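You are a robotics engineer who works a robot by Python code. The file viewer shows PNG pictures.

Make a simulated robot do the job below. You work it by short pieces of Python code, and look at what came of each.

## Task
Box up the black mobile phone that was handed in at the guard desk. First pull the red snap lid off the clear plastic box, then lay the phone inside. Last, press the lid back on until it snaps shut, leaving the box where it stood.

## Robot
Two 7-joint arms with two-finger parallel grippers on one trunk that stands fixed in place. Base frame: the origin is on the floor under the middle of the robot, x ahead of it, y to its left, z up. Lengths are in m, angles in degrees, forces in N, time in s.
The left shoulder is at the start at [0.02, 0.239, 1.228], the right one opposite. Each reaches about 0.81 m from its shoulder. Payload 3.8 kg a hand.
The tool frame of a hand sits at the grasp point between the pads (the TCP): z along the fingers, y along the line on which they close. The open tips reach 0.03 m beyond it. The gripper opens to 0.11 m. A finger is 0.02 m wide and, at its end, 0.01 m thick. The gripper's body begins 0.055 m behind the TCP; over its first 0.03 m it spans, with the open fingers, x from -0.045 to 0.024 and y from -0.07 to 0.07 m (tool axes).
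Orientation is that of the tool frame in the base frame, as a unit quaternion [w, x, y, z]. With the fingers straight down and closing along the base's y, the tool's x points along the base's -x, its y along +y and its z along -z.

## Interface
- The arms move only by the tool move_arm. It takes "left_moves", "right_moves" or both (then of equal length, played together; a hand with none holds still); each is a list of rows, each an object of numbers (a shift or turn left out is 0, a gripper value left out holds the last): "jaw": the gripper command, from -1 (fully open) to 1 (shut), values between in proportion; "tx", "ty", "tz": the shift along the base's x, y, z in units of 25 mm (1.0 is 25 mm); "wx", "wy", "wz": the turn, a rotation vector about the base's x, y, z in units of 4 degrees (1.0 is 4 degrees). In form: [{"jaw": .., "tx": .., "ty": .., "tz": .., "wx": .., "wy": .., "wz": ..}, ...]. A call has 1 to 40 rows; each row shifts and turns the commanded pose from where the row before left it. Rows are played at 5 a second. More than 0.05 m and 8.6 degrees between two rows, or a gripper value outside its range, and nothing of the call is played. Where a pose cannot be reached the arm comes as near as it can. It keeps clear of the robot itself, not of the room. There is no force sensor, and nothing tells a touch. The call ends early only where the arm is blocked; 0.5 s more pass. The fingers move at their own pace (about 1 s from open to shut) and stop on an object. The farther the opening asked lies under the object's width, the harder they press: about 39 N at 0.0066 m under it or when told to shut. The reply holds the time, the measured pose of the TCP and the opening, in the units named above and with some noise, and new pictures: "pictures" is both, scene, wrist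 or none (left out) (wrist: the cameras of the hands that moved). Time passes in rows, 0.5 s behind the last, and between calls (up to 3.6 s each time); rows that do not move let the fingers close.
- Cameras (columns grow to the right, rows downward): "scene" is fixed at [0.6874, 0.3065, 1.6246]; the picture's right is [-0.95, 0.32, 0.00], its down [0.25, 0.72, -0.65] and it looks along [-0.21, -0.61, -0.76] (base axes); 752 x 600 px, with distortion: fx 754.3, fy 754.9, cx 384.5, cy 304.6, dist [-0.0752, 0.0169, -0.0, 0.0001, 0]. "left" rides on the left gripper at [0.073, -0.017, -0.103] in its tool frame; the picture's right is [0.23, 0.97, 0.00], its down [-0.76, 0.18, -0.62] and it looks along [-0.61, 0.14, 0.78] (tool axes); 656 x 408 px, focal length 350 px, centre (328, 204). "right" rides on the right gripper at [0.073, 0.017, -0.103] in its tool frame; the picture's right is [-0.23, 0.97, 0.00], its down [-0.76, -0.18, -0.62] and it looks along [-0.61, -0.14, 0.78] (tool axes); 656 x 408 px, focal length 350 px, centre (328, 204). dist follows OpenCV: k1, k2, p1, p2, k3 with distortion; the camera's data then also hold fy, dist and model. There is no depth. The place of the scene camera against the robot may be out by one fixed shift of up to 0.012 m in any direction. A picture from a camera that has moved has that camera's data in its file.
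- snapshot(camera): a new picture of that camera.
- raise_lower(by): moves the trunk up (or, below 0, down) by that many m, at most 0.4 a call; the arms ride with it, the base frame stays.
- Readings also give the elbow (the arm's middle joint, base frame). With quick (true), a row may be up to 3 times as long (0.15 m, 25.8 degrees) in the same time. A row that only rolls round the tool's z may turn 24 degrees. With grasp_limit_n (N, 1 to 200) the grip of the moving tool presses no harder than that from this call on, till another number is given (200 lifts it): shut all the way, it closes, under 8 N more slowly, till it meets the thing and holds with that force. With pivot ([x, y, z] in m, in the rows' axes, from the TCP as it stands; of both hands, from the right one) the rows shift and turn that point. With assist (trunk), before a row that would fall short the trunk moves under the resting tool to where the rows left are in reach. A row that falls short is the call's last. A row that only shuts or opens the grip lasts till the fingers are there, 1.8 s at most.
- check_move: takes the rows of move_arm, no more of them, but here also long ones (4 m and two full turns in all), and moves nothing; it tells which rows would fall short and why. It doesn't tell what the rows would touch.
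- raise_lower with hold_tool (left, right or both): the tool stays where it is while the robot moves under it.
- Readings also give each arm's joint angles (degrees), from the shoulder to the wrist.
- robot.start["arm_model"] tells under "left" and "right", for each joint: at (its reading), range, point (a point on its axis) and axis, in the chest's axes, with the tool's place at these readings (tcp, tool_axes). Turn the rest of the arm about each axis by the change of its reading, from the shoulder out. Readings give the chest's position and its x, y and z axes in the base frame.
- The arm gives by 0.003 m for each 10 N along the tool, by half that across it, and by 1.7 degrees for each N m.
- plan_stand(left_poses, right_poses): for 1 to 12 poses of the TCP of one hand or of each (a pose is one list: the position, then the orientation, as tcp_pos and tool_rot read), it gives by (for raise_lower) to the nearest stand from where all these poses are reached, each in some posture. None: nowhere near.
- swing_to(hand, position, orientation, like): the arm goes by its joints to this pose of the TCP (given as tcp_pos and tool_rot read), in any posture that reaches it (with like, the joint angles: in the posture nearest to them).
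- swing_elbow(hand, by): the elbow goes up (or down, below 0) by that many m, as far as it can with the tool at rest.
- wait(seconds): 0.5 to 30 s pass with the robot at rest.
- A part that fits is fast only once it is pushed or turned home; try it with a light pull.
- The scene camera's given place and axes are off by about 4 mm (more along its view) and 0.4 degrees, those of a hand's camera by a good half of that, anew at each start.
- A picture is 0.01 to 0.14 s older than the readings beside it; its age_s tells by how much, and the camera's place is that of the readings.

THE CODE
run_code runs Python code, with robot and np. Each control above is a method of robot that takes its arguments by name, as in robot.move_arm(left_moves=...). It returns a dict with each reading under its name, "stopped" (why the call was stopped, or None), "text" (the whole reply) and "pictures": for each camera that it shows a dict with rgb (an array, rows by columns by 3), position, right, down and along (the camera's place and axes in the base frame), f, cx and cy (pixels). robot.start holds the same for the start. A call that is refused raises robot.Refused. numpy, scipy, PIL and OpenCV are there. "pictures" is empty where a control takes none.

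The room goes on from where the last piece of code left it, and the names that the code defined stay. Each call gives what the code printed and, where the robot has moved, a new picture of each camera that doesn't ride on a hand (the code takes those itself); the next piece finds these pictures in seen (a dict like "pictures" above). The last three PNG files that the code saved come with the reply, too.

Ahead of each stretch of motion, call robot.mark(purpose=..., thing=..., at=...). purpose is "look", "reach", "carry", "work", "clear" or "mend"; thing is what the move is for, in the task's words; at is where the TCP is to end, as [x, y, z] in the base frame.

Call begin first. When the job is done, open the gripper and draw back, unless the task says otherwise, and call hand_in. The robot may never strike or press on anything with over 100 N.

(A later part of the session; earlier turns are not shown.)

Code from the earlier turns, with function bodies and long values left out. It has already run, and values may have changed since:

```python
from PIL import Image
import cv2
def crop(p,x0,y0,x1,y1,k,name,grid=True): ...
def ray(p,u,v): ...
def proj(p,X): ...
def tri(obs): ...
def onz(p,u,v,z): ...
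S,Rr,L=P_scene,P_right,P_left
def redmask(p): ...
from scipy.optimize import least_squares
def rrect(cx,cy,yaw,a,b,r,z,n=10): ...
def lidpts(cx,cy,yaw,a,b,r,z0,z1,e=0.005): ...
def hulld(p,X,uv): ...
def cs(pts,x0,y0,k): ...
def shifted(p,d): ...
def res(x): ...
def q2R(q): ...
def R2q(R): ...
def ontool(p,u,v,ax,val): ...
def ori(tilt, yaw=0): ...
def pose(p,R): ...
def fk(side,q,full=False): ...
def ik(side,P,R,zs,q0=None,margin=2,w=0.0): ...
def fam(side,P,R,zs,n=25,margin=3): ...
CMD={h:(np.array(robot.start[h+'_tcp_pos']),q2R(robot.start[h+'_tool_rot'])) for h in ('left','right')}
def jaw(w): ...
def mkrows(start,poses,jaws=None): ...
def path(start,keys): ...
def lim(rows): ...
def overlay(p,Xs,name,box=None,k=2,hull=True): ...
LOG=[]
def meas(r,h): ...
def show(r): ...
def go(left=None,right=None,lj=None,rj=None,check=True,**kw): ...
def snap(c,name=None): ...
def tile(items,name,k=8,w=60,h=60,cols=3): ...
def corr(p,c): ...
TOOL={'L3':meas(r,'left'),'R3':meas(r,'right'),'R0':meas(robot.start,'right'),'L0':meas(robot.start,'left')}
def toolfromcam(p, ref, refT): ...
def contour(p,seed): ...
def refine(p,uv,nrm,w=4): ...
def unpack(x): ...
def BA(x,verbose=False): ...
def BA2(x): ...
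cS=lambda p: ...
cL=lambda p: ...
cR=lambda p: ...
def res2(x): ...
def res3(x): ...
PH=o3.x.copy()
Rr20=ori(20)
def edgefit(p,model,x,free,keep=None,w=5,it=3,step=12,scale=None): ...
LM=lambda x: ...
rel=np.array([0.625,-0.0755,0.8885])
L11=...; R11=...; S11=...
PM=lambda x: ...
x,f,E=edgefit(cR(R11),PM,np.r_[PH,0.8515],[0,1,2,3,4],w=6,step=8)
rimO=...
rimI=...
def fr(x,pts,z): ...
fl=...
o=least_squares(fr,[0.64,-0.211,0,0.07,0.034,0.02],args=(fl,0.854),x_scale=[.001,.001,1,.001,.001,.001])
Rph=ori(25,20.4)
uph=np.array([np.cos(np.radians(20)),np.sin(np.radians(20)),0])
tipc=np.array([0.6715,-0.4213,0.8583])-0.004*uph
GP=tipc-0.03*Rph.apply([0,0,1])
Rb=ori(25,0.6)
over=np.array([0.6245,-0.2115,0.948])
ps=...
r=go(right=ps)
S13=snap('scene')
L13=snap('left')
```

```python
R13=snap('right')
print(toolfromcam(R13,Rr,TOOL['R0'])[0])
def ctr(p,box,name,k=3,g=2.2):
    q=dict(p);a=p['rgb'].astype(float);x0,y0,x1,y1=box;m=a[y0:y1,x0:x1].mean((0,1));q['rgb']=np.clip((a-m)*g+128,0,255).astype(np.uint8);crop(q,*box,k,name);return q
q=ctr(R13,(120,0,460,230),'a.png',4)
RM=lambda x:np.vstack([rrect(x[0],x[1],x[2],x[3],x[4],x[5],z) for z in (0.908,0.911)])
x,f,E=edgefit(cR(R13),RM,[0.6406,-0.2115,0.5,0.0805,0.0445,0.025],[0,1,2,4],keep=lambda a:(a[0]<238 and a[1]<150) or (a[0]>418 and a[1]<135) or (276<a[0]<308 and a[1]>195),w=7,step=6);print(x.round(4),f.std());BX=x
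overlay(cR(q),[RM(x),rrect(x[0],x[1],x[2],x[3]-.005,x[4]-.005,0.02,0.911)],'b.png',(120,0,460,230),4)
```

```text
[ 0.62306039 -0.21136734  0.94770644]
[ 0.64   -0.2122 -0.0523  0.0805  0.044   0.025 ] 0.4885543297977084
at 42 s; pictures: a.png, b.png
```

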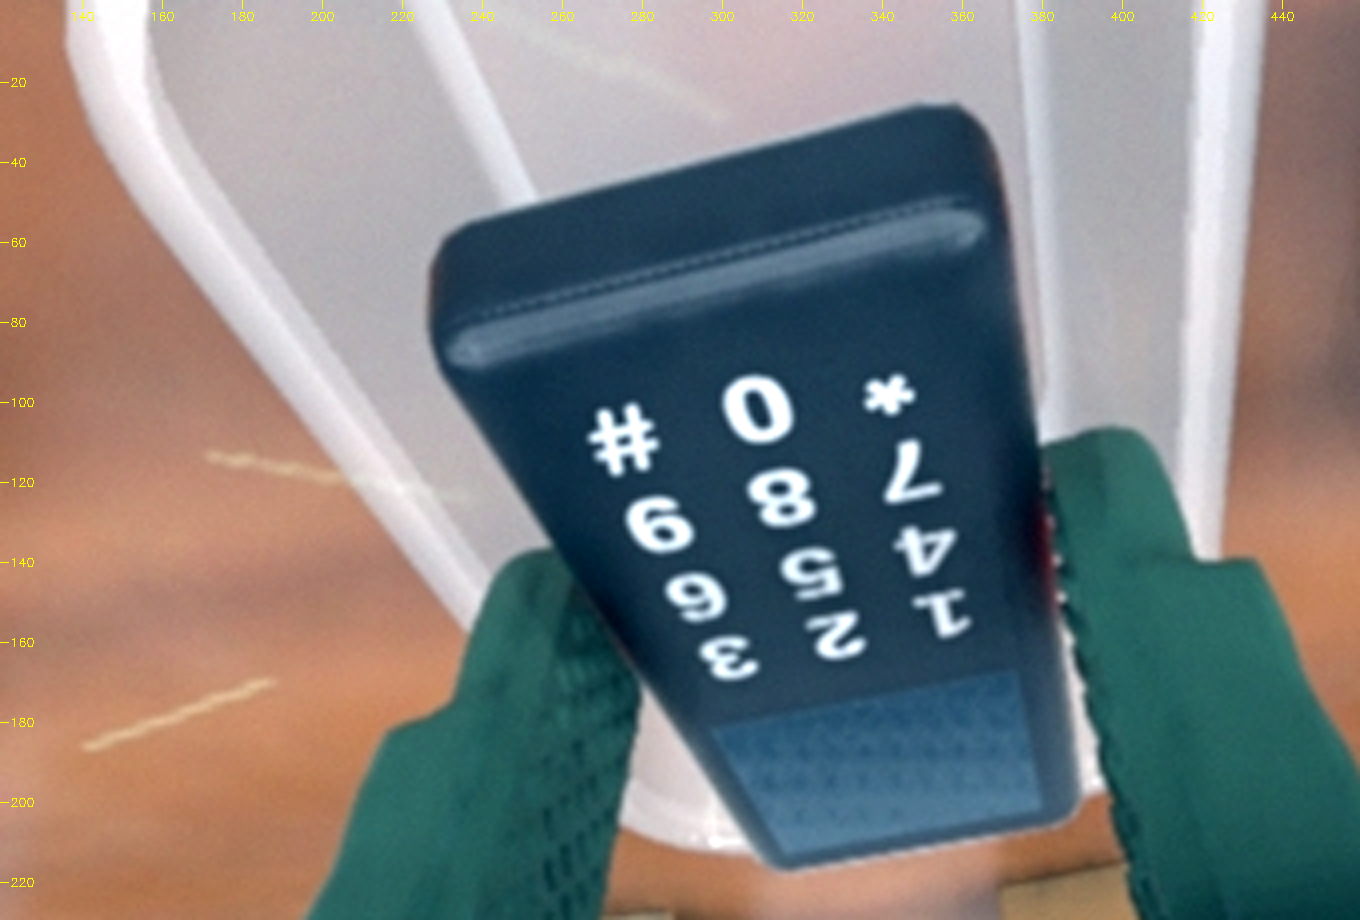

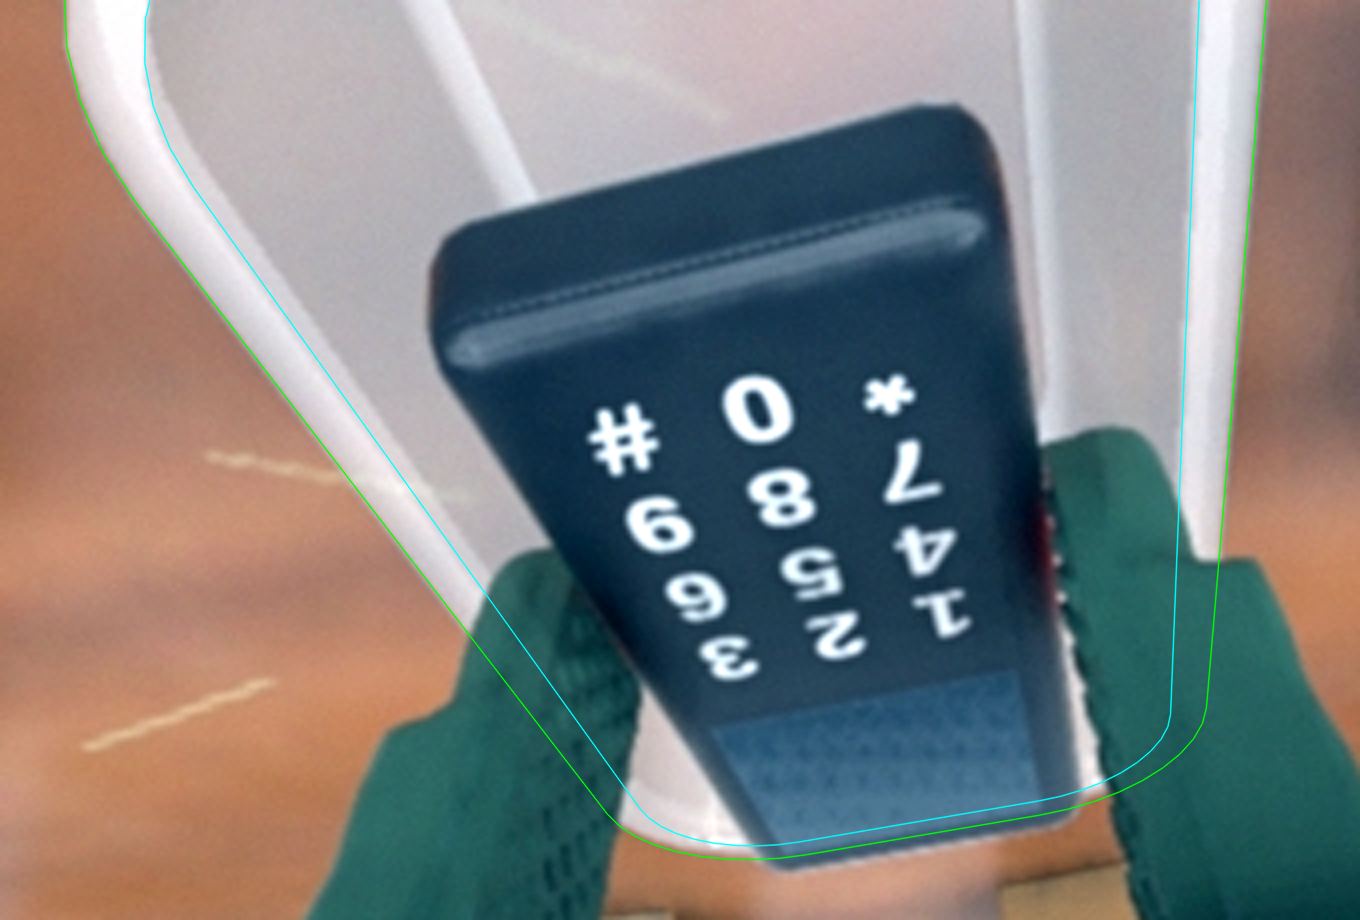

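```python
C=cR(R13)
for nm,pts,z in (('wall foot',[(405,0),(508,203),(1041,0),(1075,420)],0.856),('flat floor',[(445,0),(538,192),(1015,0),(1044,390)],0.852)):
    print(nm,[onz(C,*uv,z)[:2].round(4) for uv in cs(pts,120,0,4)])
Tp,TR=toolfromcam(R13,Rr,TOOL['R0'])
for uv in cs([(1042,443),(1160,455),(1193,557),(1257,561),(1305,683),(1358,770),(555,548),(490,585),(452,705),(388,732),(340,850),(308,918)],120,0,4): print(ontool(C,*uv,0,0.0095))
print('brackets',[ontool(C,*uv,0,0.013) for uv in ((487,232),(161,274))])
print('rim top z',[ (lambda o,d:(o+d*(y-o[1])/d[1]).round(4))(*ray(cL(L13),*uv)) for uv,y in zip(cs([(860,590),(600,540),(400,512)],170,60,6),(-0.17,-0.17,-0.175))])
```

```text
wall foot [array([ 0.6061, -0.2469]), array([ 0.6334, -0.2464]), array([ 0.624 , -0.1782]), array([ 0.6946, -0.1772])]
flat floor [array([ 0.6095, -0.244 ]), array([ 0.6358, -0.2434]), array([ 0.6259, -0.1807]), array([ 0.6908, -0.1813])]
[0.0095 0.0231 0.0287]
[0.0095 0.0331 0.0211]
[0.0095 0.0324 0.0021]
[ 0.0095  0.0369 -0.0004]
[ 0.0095  0.0362 -0.0176]
[ 0.0095  0.0369 -0.0278]
[ 0.0095 -0.0265  0.0285]
[ 0.0095 -0.0324  0.0233]
[ 0.0095 -0.0315  0.002 ]
[ 0.0095 -0.0369 -0.0004]
[ 0.0095 -0.0366 -0.0163]
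[ 0.0095 -0.0369 -0.0239]
brackets [array([ 0.013 ,  0.0374, -0.0462]), array([ 0.013 , -0.0383, -0.0433])]
rim top z [array([ 0.6917, -0.17  ,  0.9095]), array([ 0.6118, -0.17  ,  0.9067]), array([ 0.5714, -0.175 ,  0.9071])]
at 42 s; pictures: none, as the robot has not moved
```

```python
Rb=ori(25,0.2);IN=np.array([0.625,-0.2124,0.8972])
ps=path(CMD['right'],[(2,[0.625,-0.2124,0.941],Rb),(10,IN,Rb)])
robot.mark(purpose='carry',thing='black mobile phone',at=IN.tolist())
r=go(right=ps,grasp_limit_n=8)
R14=snap('right','r.png');S14=snap('scene');L14=snap('left')
crop(S14,195,280,395,450,5,'b.png');crop(L14,170,60,350,230,6,'c.png')
print(toolfromcam(R14,Rr,TOOL['R0'])[0])
```

```text
t 44.3 stopped None chest [-0.0002, 0.0, 0.9291]
left [ 0.4492 -0.0021  0.9037] err mm [-0.8 -2.1 -1.3] deg [-0.25  0.05  0.1 ] w 0.1101 [120.6, 32.6, -109.4, 126.2, -136.2, 46.0, -94.3]
right [ 0.6228 -0.2118  0.9   ] err mm [-2.2  0.6  2.8] deg [0.04 0.29 0.16] w 0.0454 [103.3, 30.3, -86.0, 69.2, 81.6, -84.7, 38.7]
[ 0.62344725 -0.21348844  0.90015404]
at 44 s; pictures: scene, r.png, b.png, c.png
```

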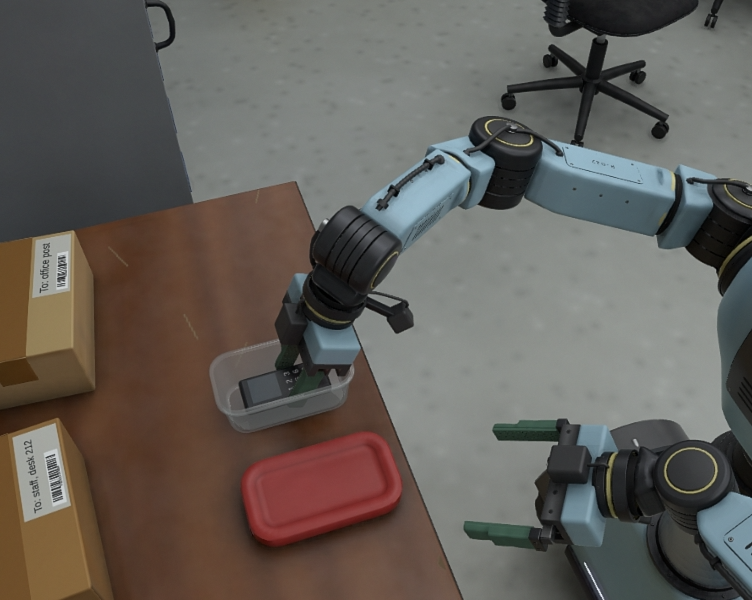

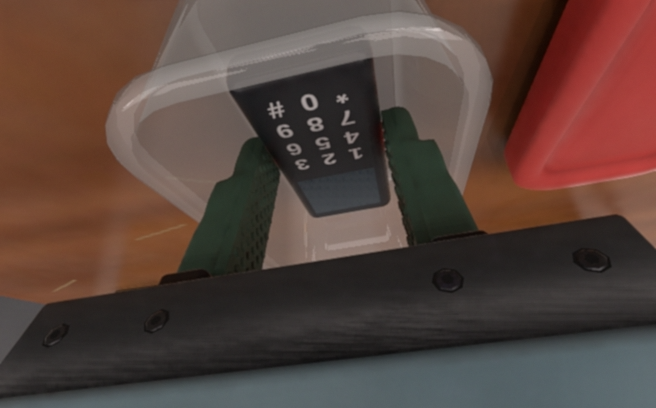

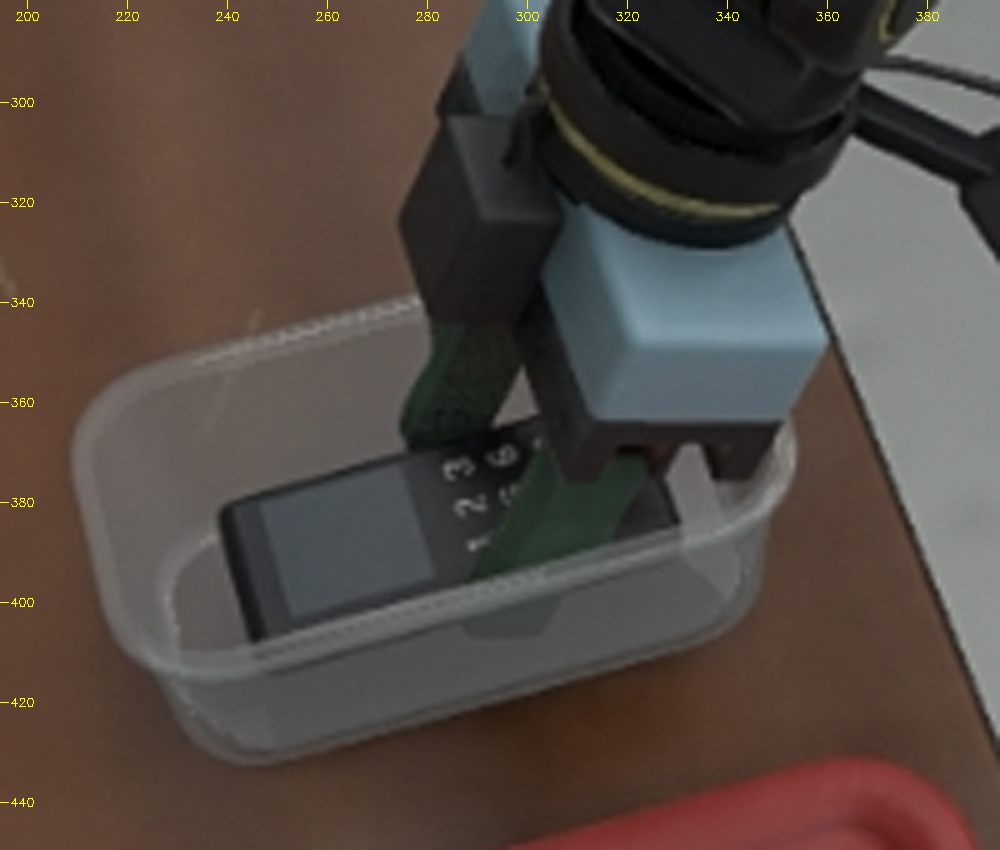

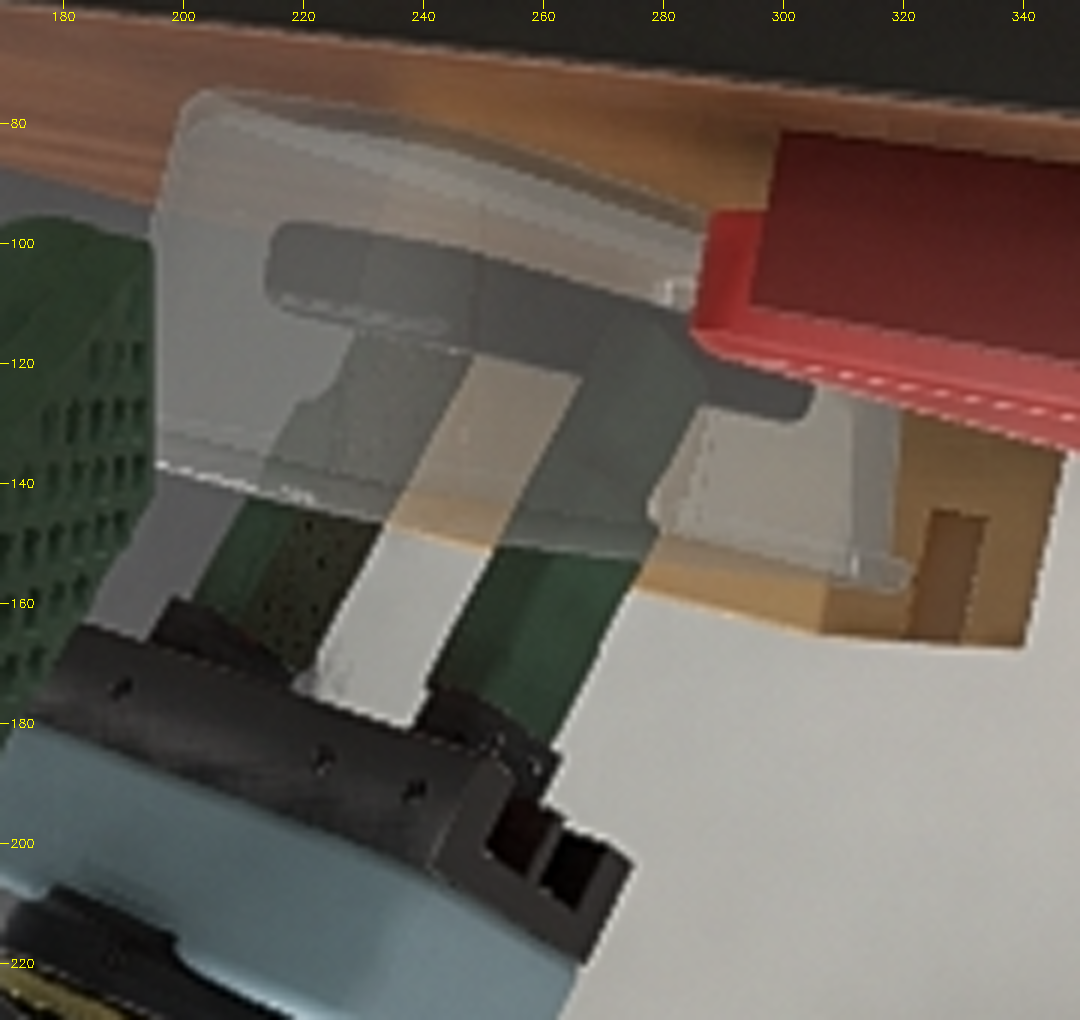

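```python
rr=robot.snapshot(camera='right');print(rr['text']);R14=rr['pictures']['right']
print(toolfromcam(R14,Rr,TOOL['R0'])[0])
q=ctr(R14,(90,0,520,280),'a.png',3,g=1.8)
x,f,E=edgefit(cR(R14),RM,BX,[0,1,2],keep=lambda a:(a[0]<190 and a[1]>80 and a[1]<215) or (a[0]>468 and 40<a[1]<190),w=7,step=6);print(x.round(4),f.std())
overlay(cR(q),[RM(x),RM(BX)],'b.png',(90,0,520,280),3)
d=np.abs(S14['rgb'].astype(int)-S13['rgb']).sum(2);Image.fromarray(cv2.resize(np.clip(d[310:450,195:375]*3,0,255).astype(np.uint8),None,fx=5,fy=5)).save('c.png')
```

```text
taken
[ 0.62344725 -0.21348844  0.90015404]
[ 0.6406 -0.2166 -4.8111  0.0805  0.044   0.025 ] 1.1611656511026582
at 44 s; pictures: a.png, b.png, c.png
```

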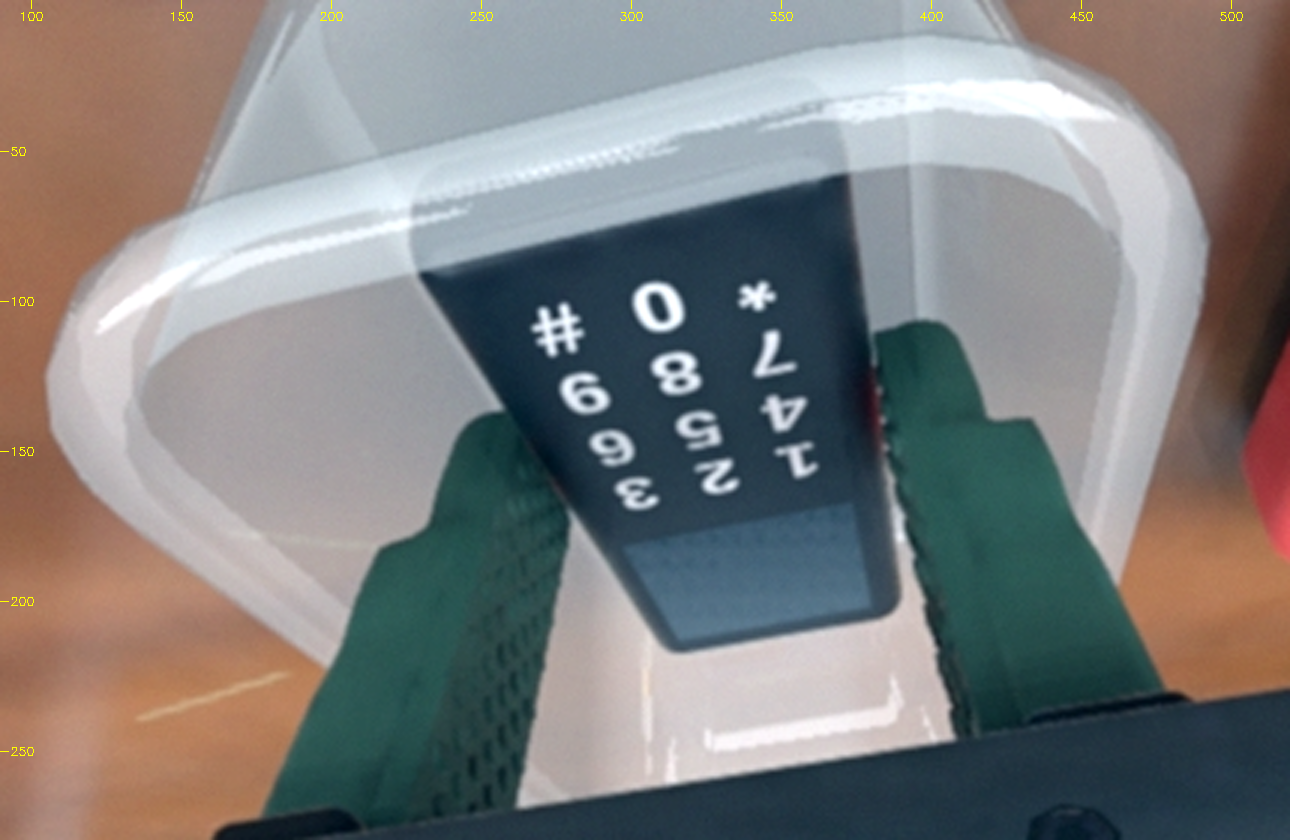

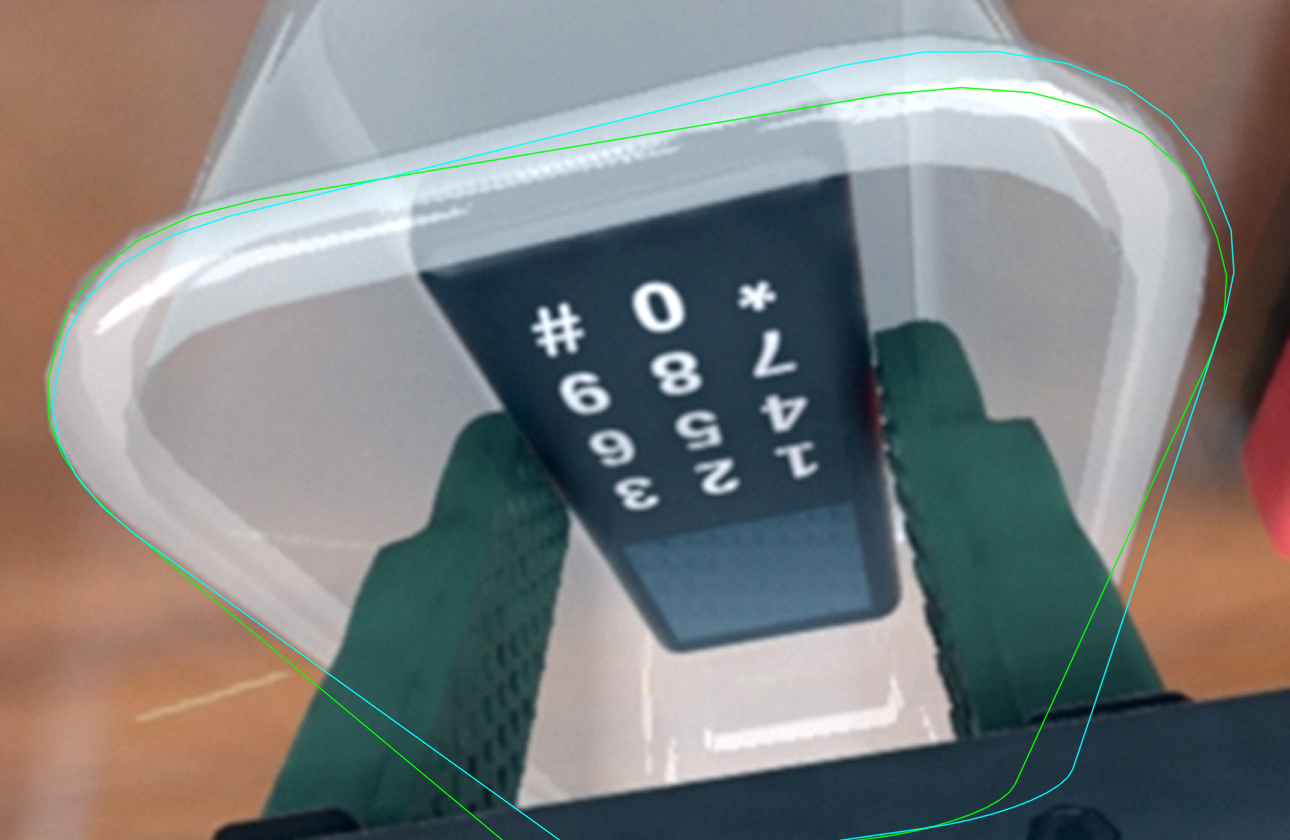

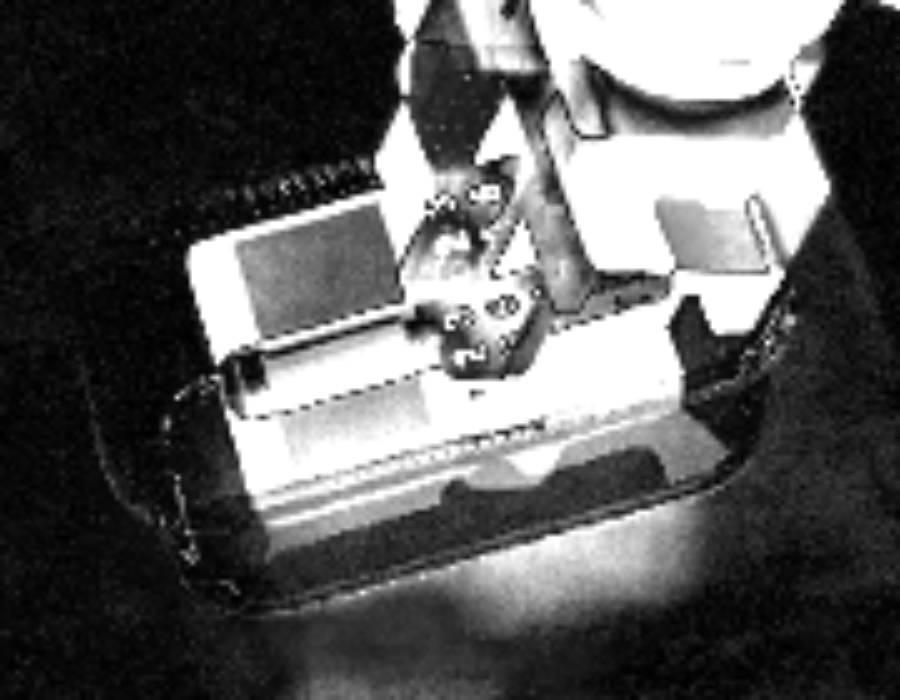

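```python
UP=IN+[0,0,0.0042]
robot.mark(purpose='carry',thing='black mobile phone',at=UP.tolist())
r=go(right=[(UP,Rb)]*4,rj=[None,None,jaw(0.0495),jaw(0.0495)],check=False,grasp_limit_n=15)
R15=snap('right','r.png');S15=snap('scene');L15=snap('left')
crop(S15,195,280,395,450,5,'b.png');crop(L15,170,60,350,230,6,'c.png')
```

```text
t 45.2 stopped None chest [0.0002, -0.0003, 0.929]
left [ 0.4495 -0.0024  0.9037] err mm [-0.5 -2.4 -1.3] deg [-0.18  0.2  -0.13] w 0.1101 [120.6, 32.6, -109.4, 126.2, -136.2, 46.0, -94.3]
right [ 0.6226 -0.2138  0.9015] err mm [-2.4 -1.4  0.1] deg [ 0.09  0.29 -0.06] w 0.0466 [103.2, 30.3, -86.0, 69.0, 81.4, -84.8, 38.7]
at 45 s; pictures: scene, r.png, b.png, c.png
```

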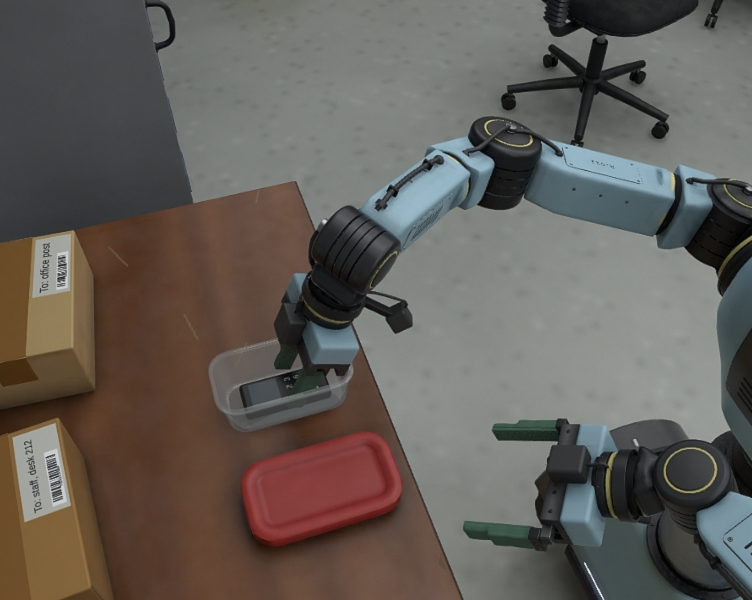

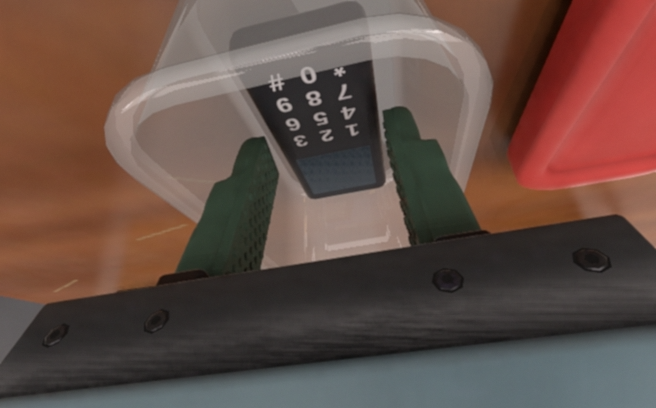

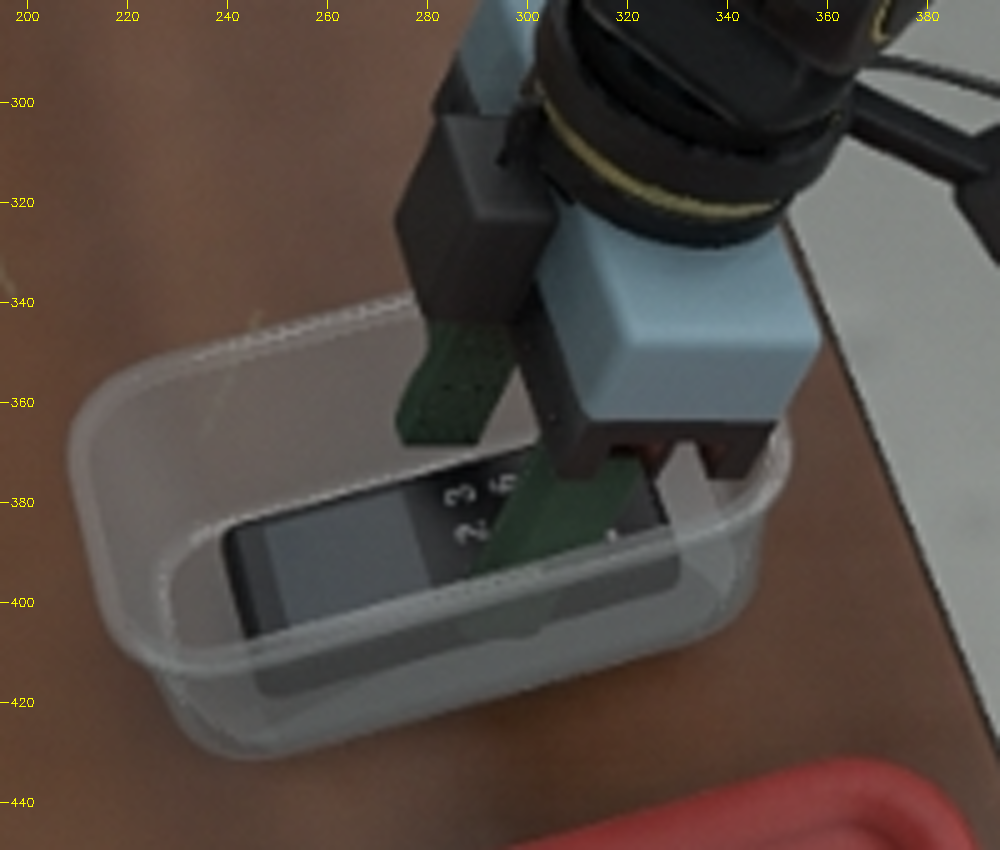

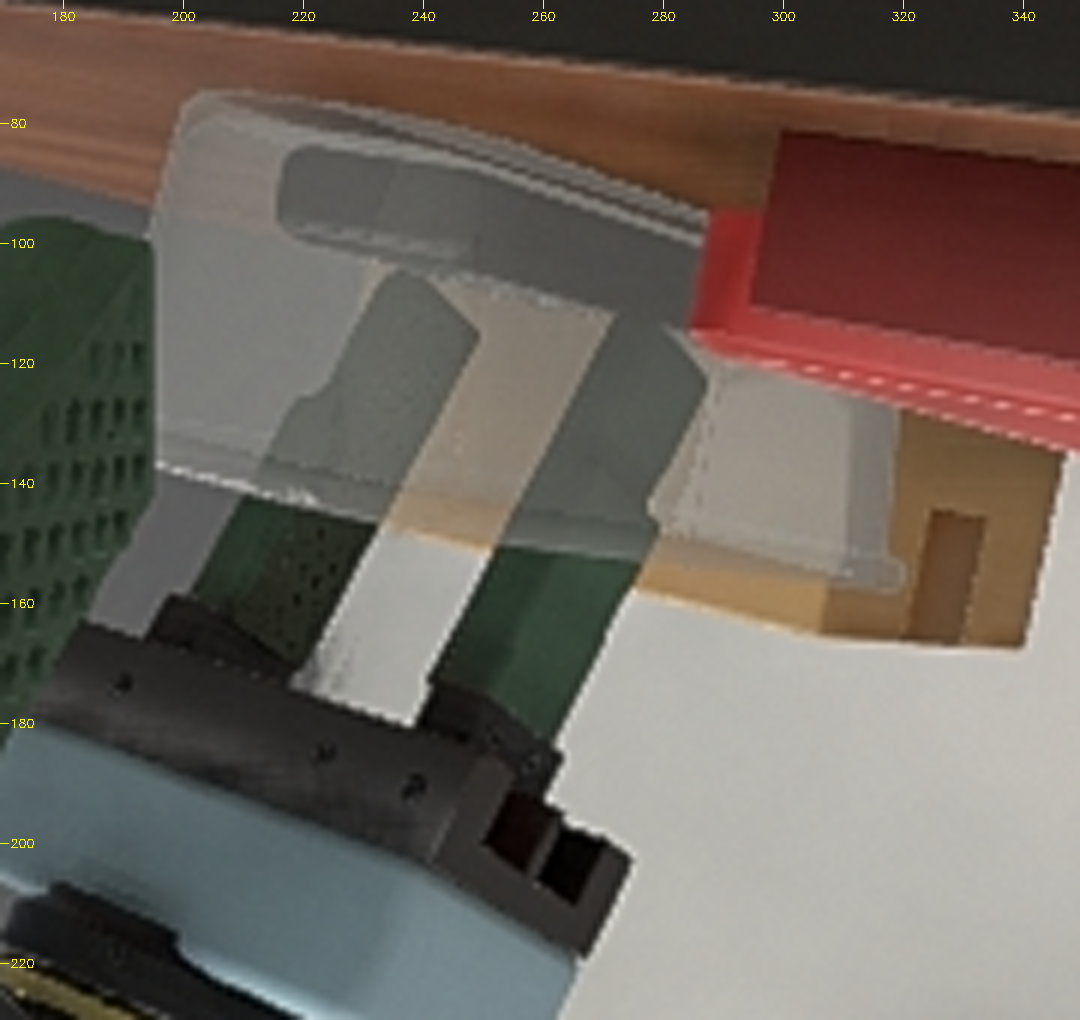

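```python
robot.mark(purpose='clear',thing='black mobile phone',at=[0.624,-0.212,0.95])
r=go(right=[(UP,Rb)]*2,rj=[jaw(0.040)]*2,check=False,grasp_limit_n=200)
if r['right_gripper_width']<0.043:
    preLID=np.array([0.625,-0.0755,0.925])
    ps=path(CMD['right'],[(2,[0.625,-0.2124,0.913],Rb),(5,[0.6245,-0.2115,0.952],ori(24.5)),(8,[0.624,-0.165,0.968],ori(22.5)),(12,[0.625,-0.085,0.956],Rr20),(15,preLID,Rr20)])
    robot.mark(purpose='reach',thing='red snap lid',at=rel.tolist())
    r=go(right=ps,rj=[None]*6+[-1]*9)
    R16=snap('right','r.png');S16=snap('scene');L16=snap('left')
    crop(S16,195,310,425,560,4,'b.png')
```

```text
t 46.2 stopped None chest [0.0002, -0.0003, 0.9291]
left [ 0.4495 -0.0023  0.9037] err mm [-0.5 -2.3 -1.3] deg [-0.18  0.2  -0.13] w 0.1101 [120.6, 32.6, -109.4, 126.2, -136.2, 46.0, -94.3]
right [ 0.6225 -0.2138  0.9015] err mm [-2.5 -1.4  0.1] deg [ 0.09  0.29 -0.06] w 0.0451 [103.2, 30.3, -86.0, 69.0, 81.4, -84.8, 38.7]
at 46 s; pictures: scene
```

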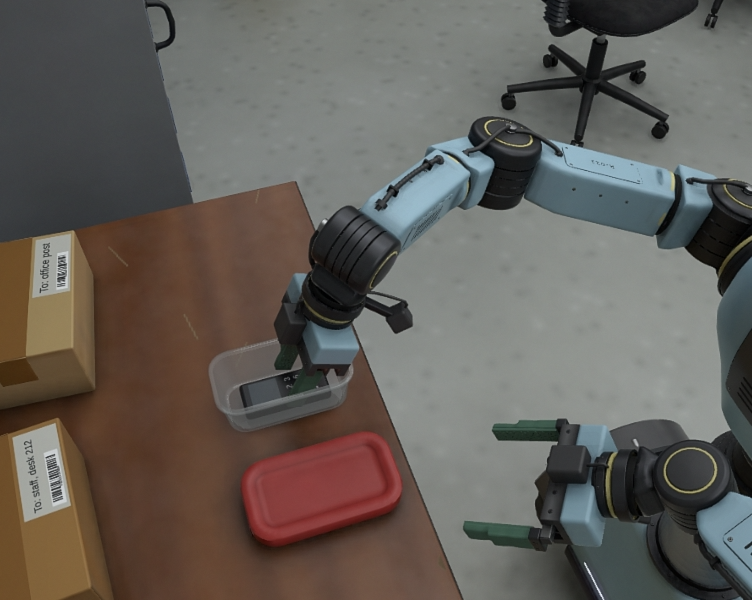

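```python
R16=snap('right');L16=snap('left');S16=snap('scene')
a=np.vstack([R15['rgb'][0:260,150:500],R16['rgb'][0:260,150:500]]);Image.fromarray(cv2.resize(a,None,fx=2.5,fy=2.5,interpolation=cv2.INTER_CUBIC)).save('a.png')
ctr(L16,(190,65,330,170),'c.png',8,g=2.5)
print(LOG[-1]['text'])
```

```text
t: 46.2
left_tcp_pos: [0.4495, -0.0023, 0.9037]
left_tool_rot: [0.486, 0.279, 0.811, -0.17]
left_gripper_width: 0.1101
left_joint angles: [120.6, 32.6, -109.4, 126.2, -136.2, 46.0, -94.3]
left_elbow: [0.2721, 0.3888, 1.066]
right_tcp_pos: [0.6225, -0.2138, 0.9015]
right_tool_rot: [0.214, -0.001, 0.977, 0.001]
right_gripper_width: 0.0451
right_joint angles: [103.2, 30.3, -86.0, 69.0, 81.4, -84.8, 38.7]
right_elbow: [0.3077, -0.3764, 0.996]
right joints allow a turn about the tool's z of: [130.0, -210.0]
trunk travel left (down, up): [-0.025, 0.545]
chest position: [0.0002, -0.0003, 0.9291]
chest axes: [[1.0, 0.0, 0.0], [0.0, 1.0, 0.0], [0.0, 0.0, 1.0]]
at 46 s; pictures: a.png, c.png
```

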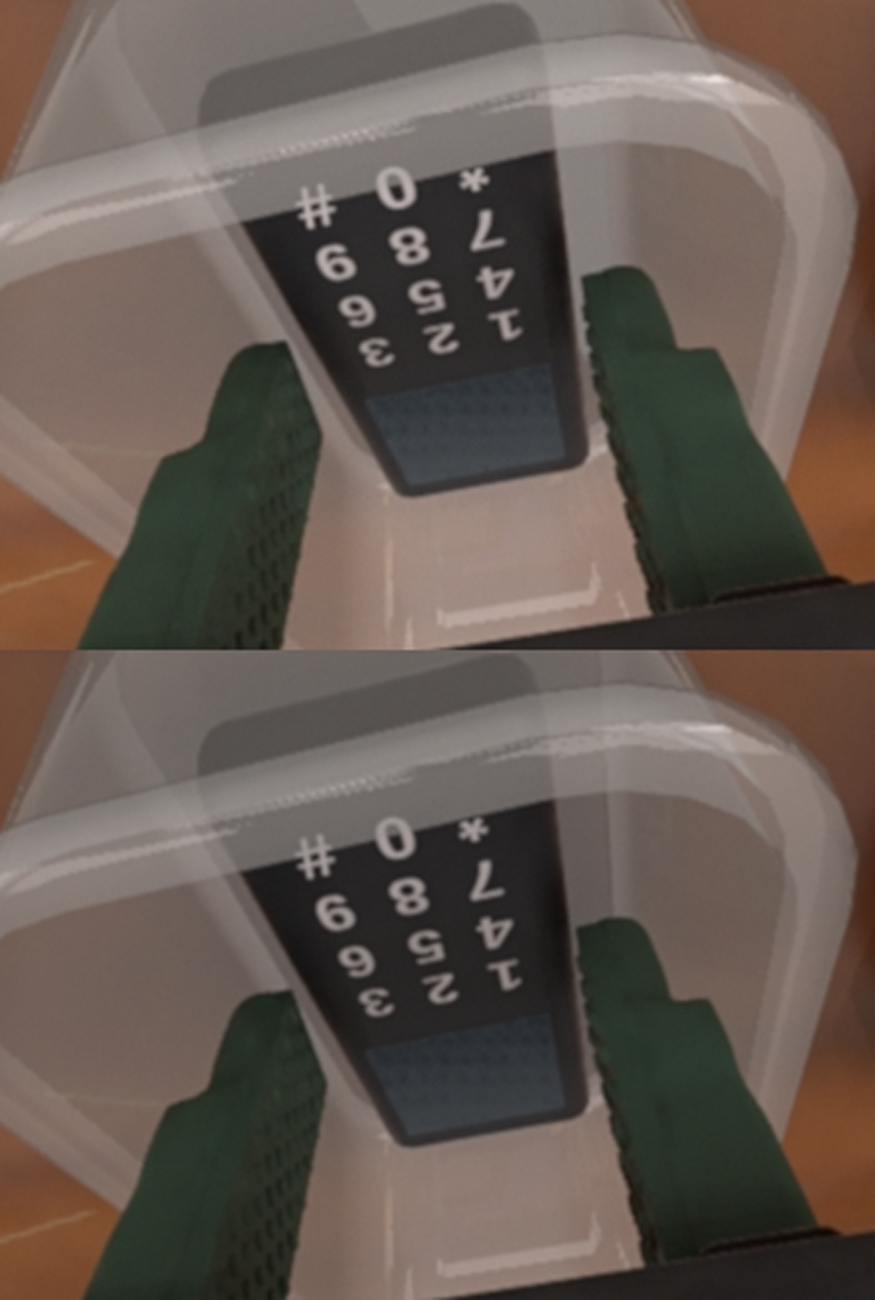

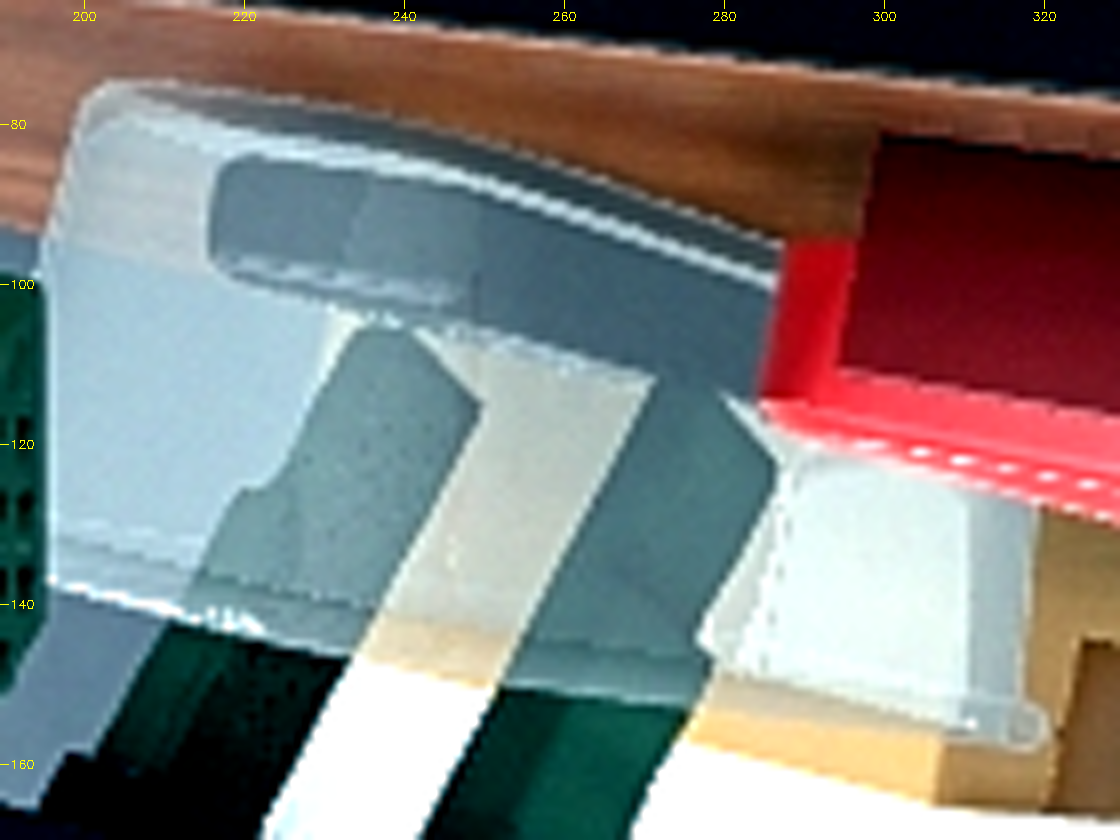

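```python
UP2=UP+[0,0,0.004]
robot.mark(purpose='clear',thing='black mobile phone',at=[0.624,-0.212,0.95])
r=go(right=[(UP+[0,0,0.001],Rb),(UP2,Rb)],check=False,grasp_limit_n=1)
R17=snap('right','r.png');L17=snap('left');S17=snap('scene')
ctr(L17,(190,65,330,170),'c.png',8,g=2.5)
```

```text
t 47.1 stopped None chest [0.0003, -0.0003, 0.9291]
left [ 0.4496 -0.0023  0.9036] err mm [-0.4 -2.3 -1.4] deg [-0.2   0.2   0.12] w 0.1101 [120.6, 32.6, -109.4, 126.2, -136.2, 46.0, -94.3]
right [ 0.625  -0.2098  0.9043] err mm [ 0.   2.6 -1.1] deg [-0.11  0.51 -0.22] w 0.0455 [103.5, 29.7, -85.8, 68.1, 81.7, -85.4, 38.3]
at 47 s; pictures: scene, r.png, c.png
```

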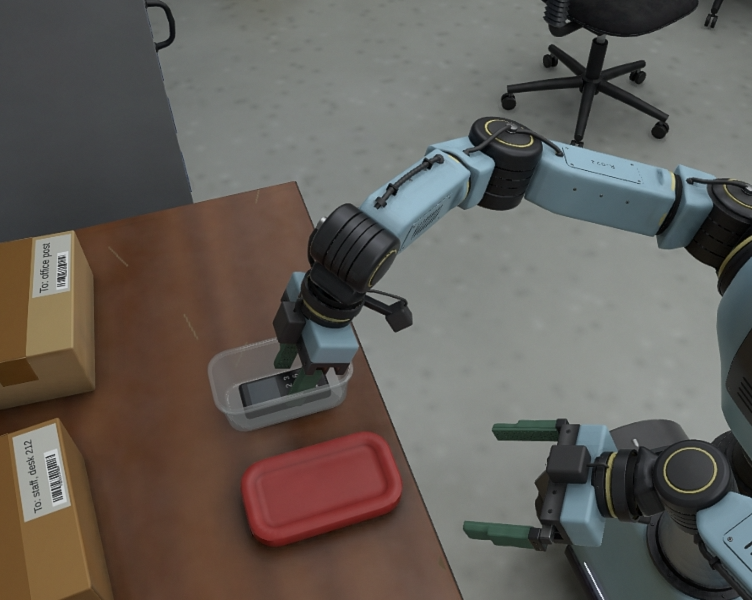

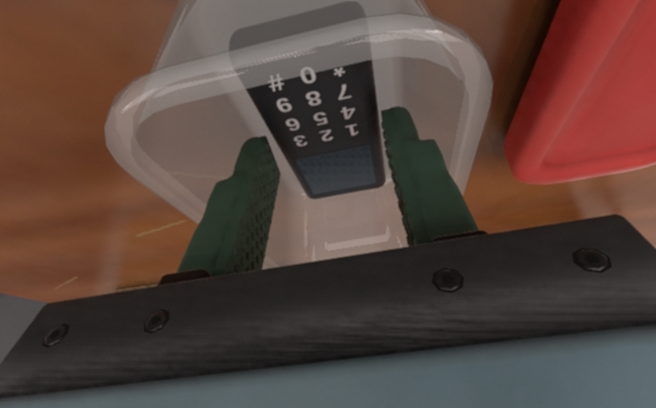

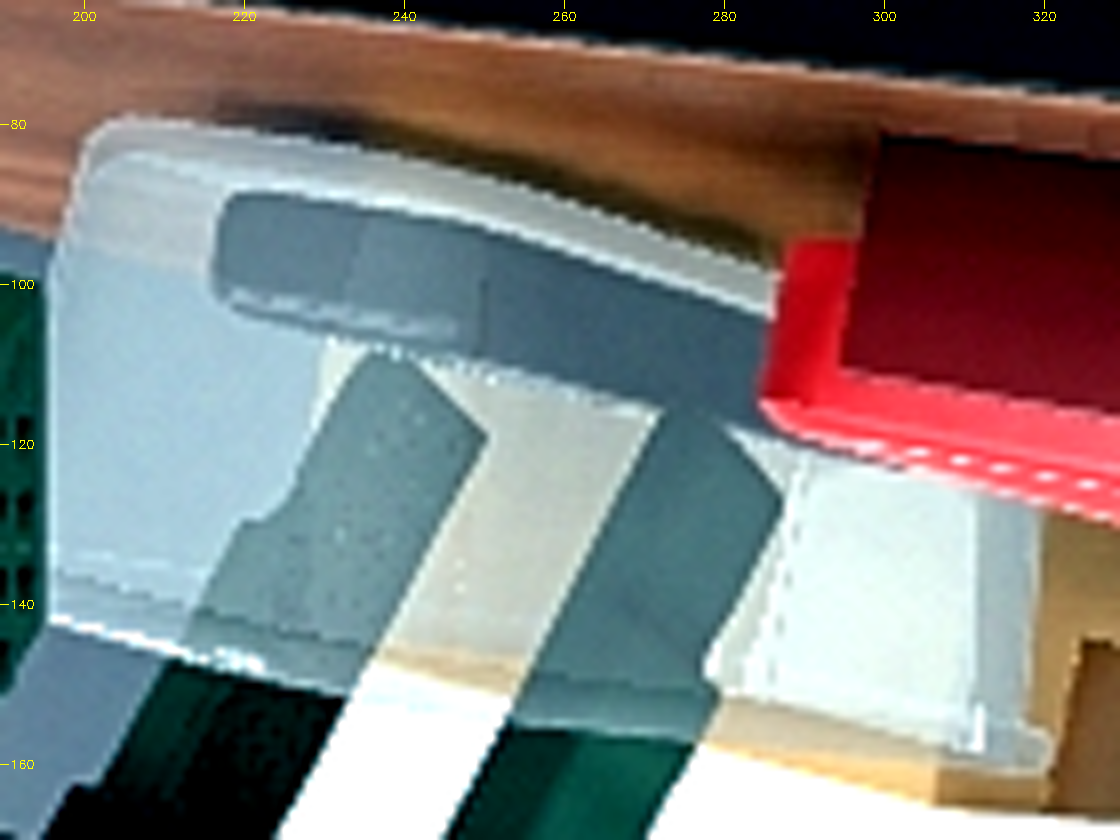

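```python
robot.mark(purpose='mend',thing='clear plastic box',at=UP2.tolist())
r=go(right=[(UP2,Rb)]*2,rj=[jaw(0.036)]*2,check=False,grasp_limit_n=200)
R18=snap('right','r.png');L18=snap('left');S18=snap('scene')
ctr(L18,(190,65,330,170),'c.png',8,g=2.5)
```

```text
t 47.8 stopped None chest [0.0003, -0.0003, 0.9291]
left [ 0.4496 -0.0024  0.9036] err mm [-0.4 -2.4 -1.4] deg [-0.14  0.18  0.02] w 0.1101 [120.6, 32.6, -109.4, 126.2, -136.2, 46.0, -94.3]
right [ 0.6234 -0.2121  0.9056] err mm [-1.6  0.3  0.2] deg [-0.16  0.18 -0.  ] w 0.0449 [103.6, 30.0, -85.8, 68.7, 81.3, -85.2, 38.5]
at 48 s; pictures: scene, r.png, c.png
```

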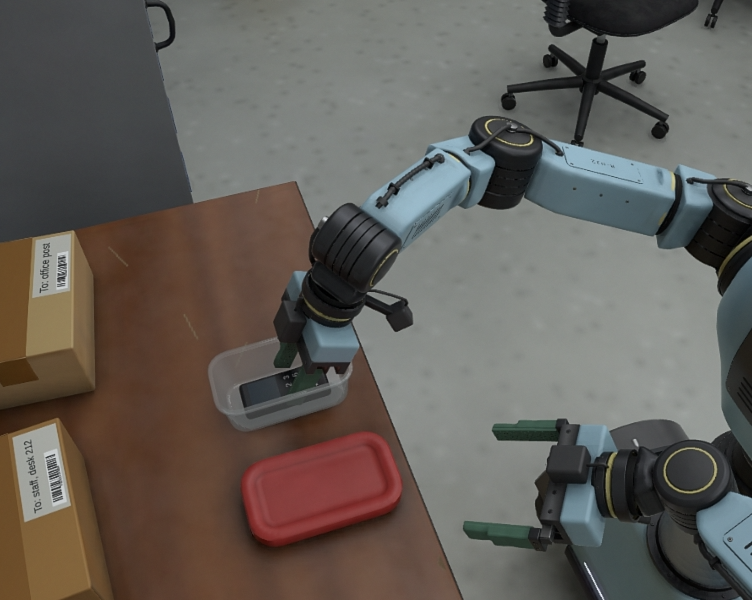

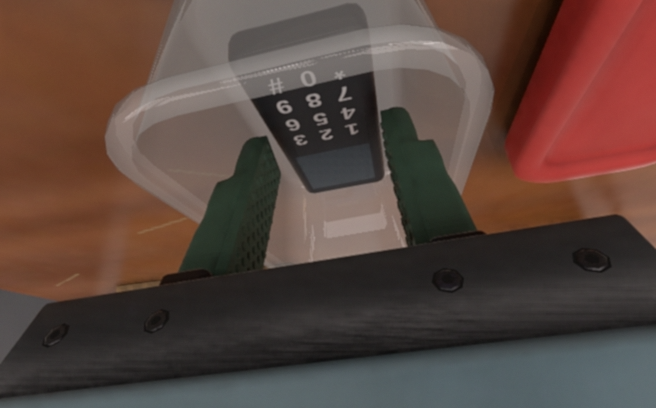

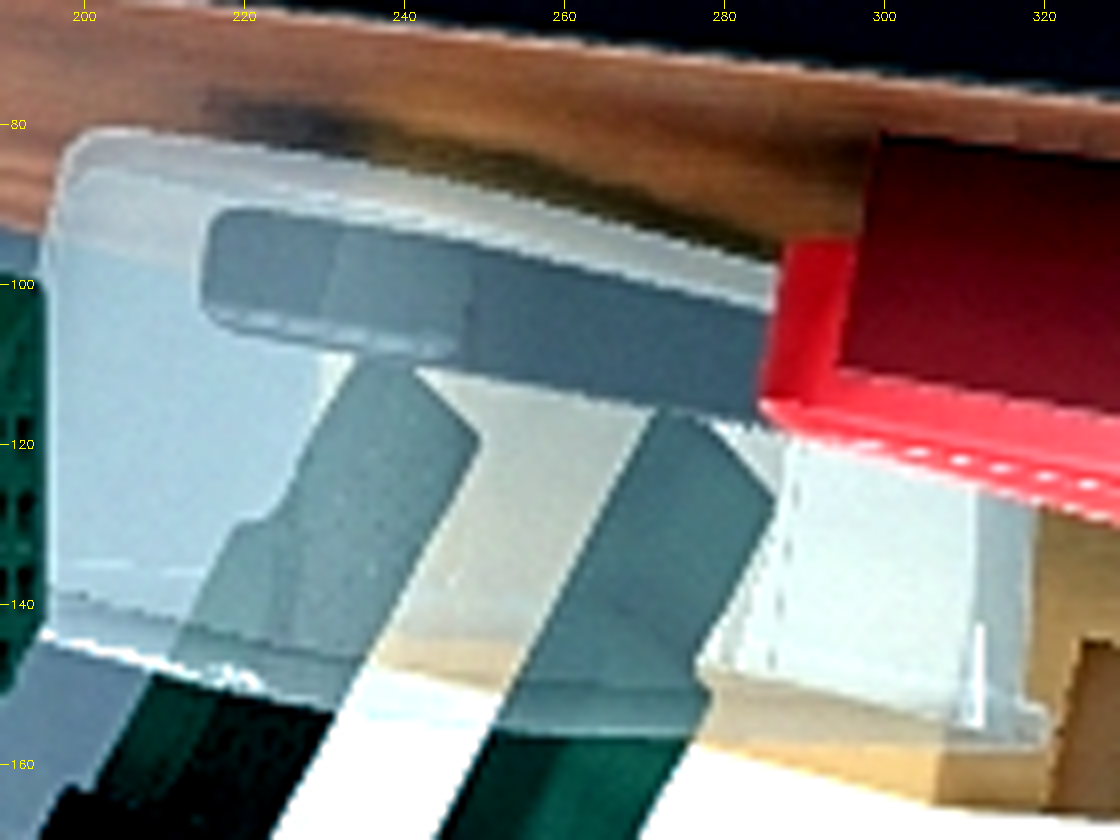

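```python
piv=np.array([0.625,-0.2124,0.9008])+Rb.apply([0.0095,0,0])
def atpiv(t): R_=ori(t,0.2);return (piv-R_.apply([0.0095,0,0]),R_)
ps=[atpiv(25),atpiv(25),atpiv(28),atpiv(32),atpiv(36),atpiv(38),atpiv(38),atpiv(38),atpiv(38)]
robot.mark(purpose='mend',thing='clear plastic box',at=ps[-1][0].tolist())
r=go(right=ps,rj=[jaw(0.0495)]*7+[jaw(0.036)]*2,grasp_limit_n=14)
R19=snap('right','r.png');L19=snap('left');S19=snap('scene')
ctr(L19,(190,65,330,170),'c.png',8,g=2.5)
```

```text
t 50.3 stopped None chest [0.0002, -0.0003, 0.9296]
left [ 0.4495 -0.0024  0.9037] err mm [-0.5 -2.4 -1.3] deg [-0.14  0.18  0.02] w 0.1101 [120.5, 32.5, -109.4, 126.2, -136.4, 46.0, -94.2]
right [ 0.6228 -0.2122  0.901 ] err mm [-1.1  0.2 -1.6] deg [-0.18  0.3  -0.38] w 0.0379 [102.5, 36.6, -87.5, 83.4, 70.9, -75.5, 48.7]
at 50 s; pictures: scene, r.png, c.png
```

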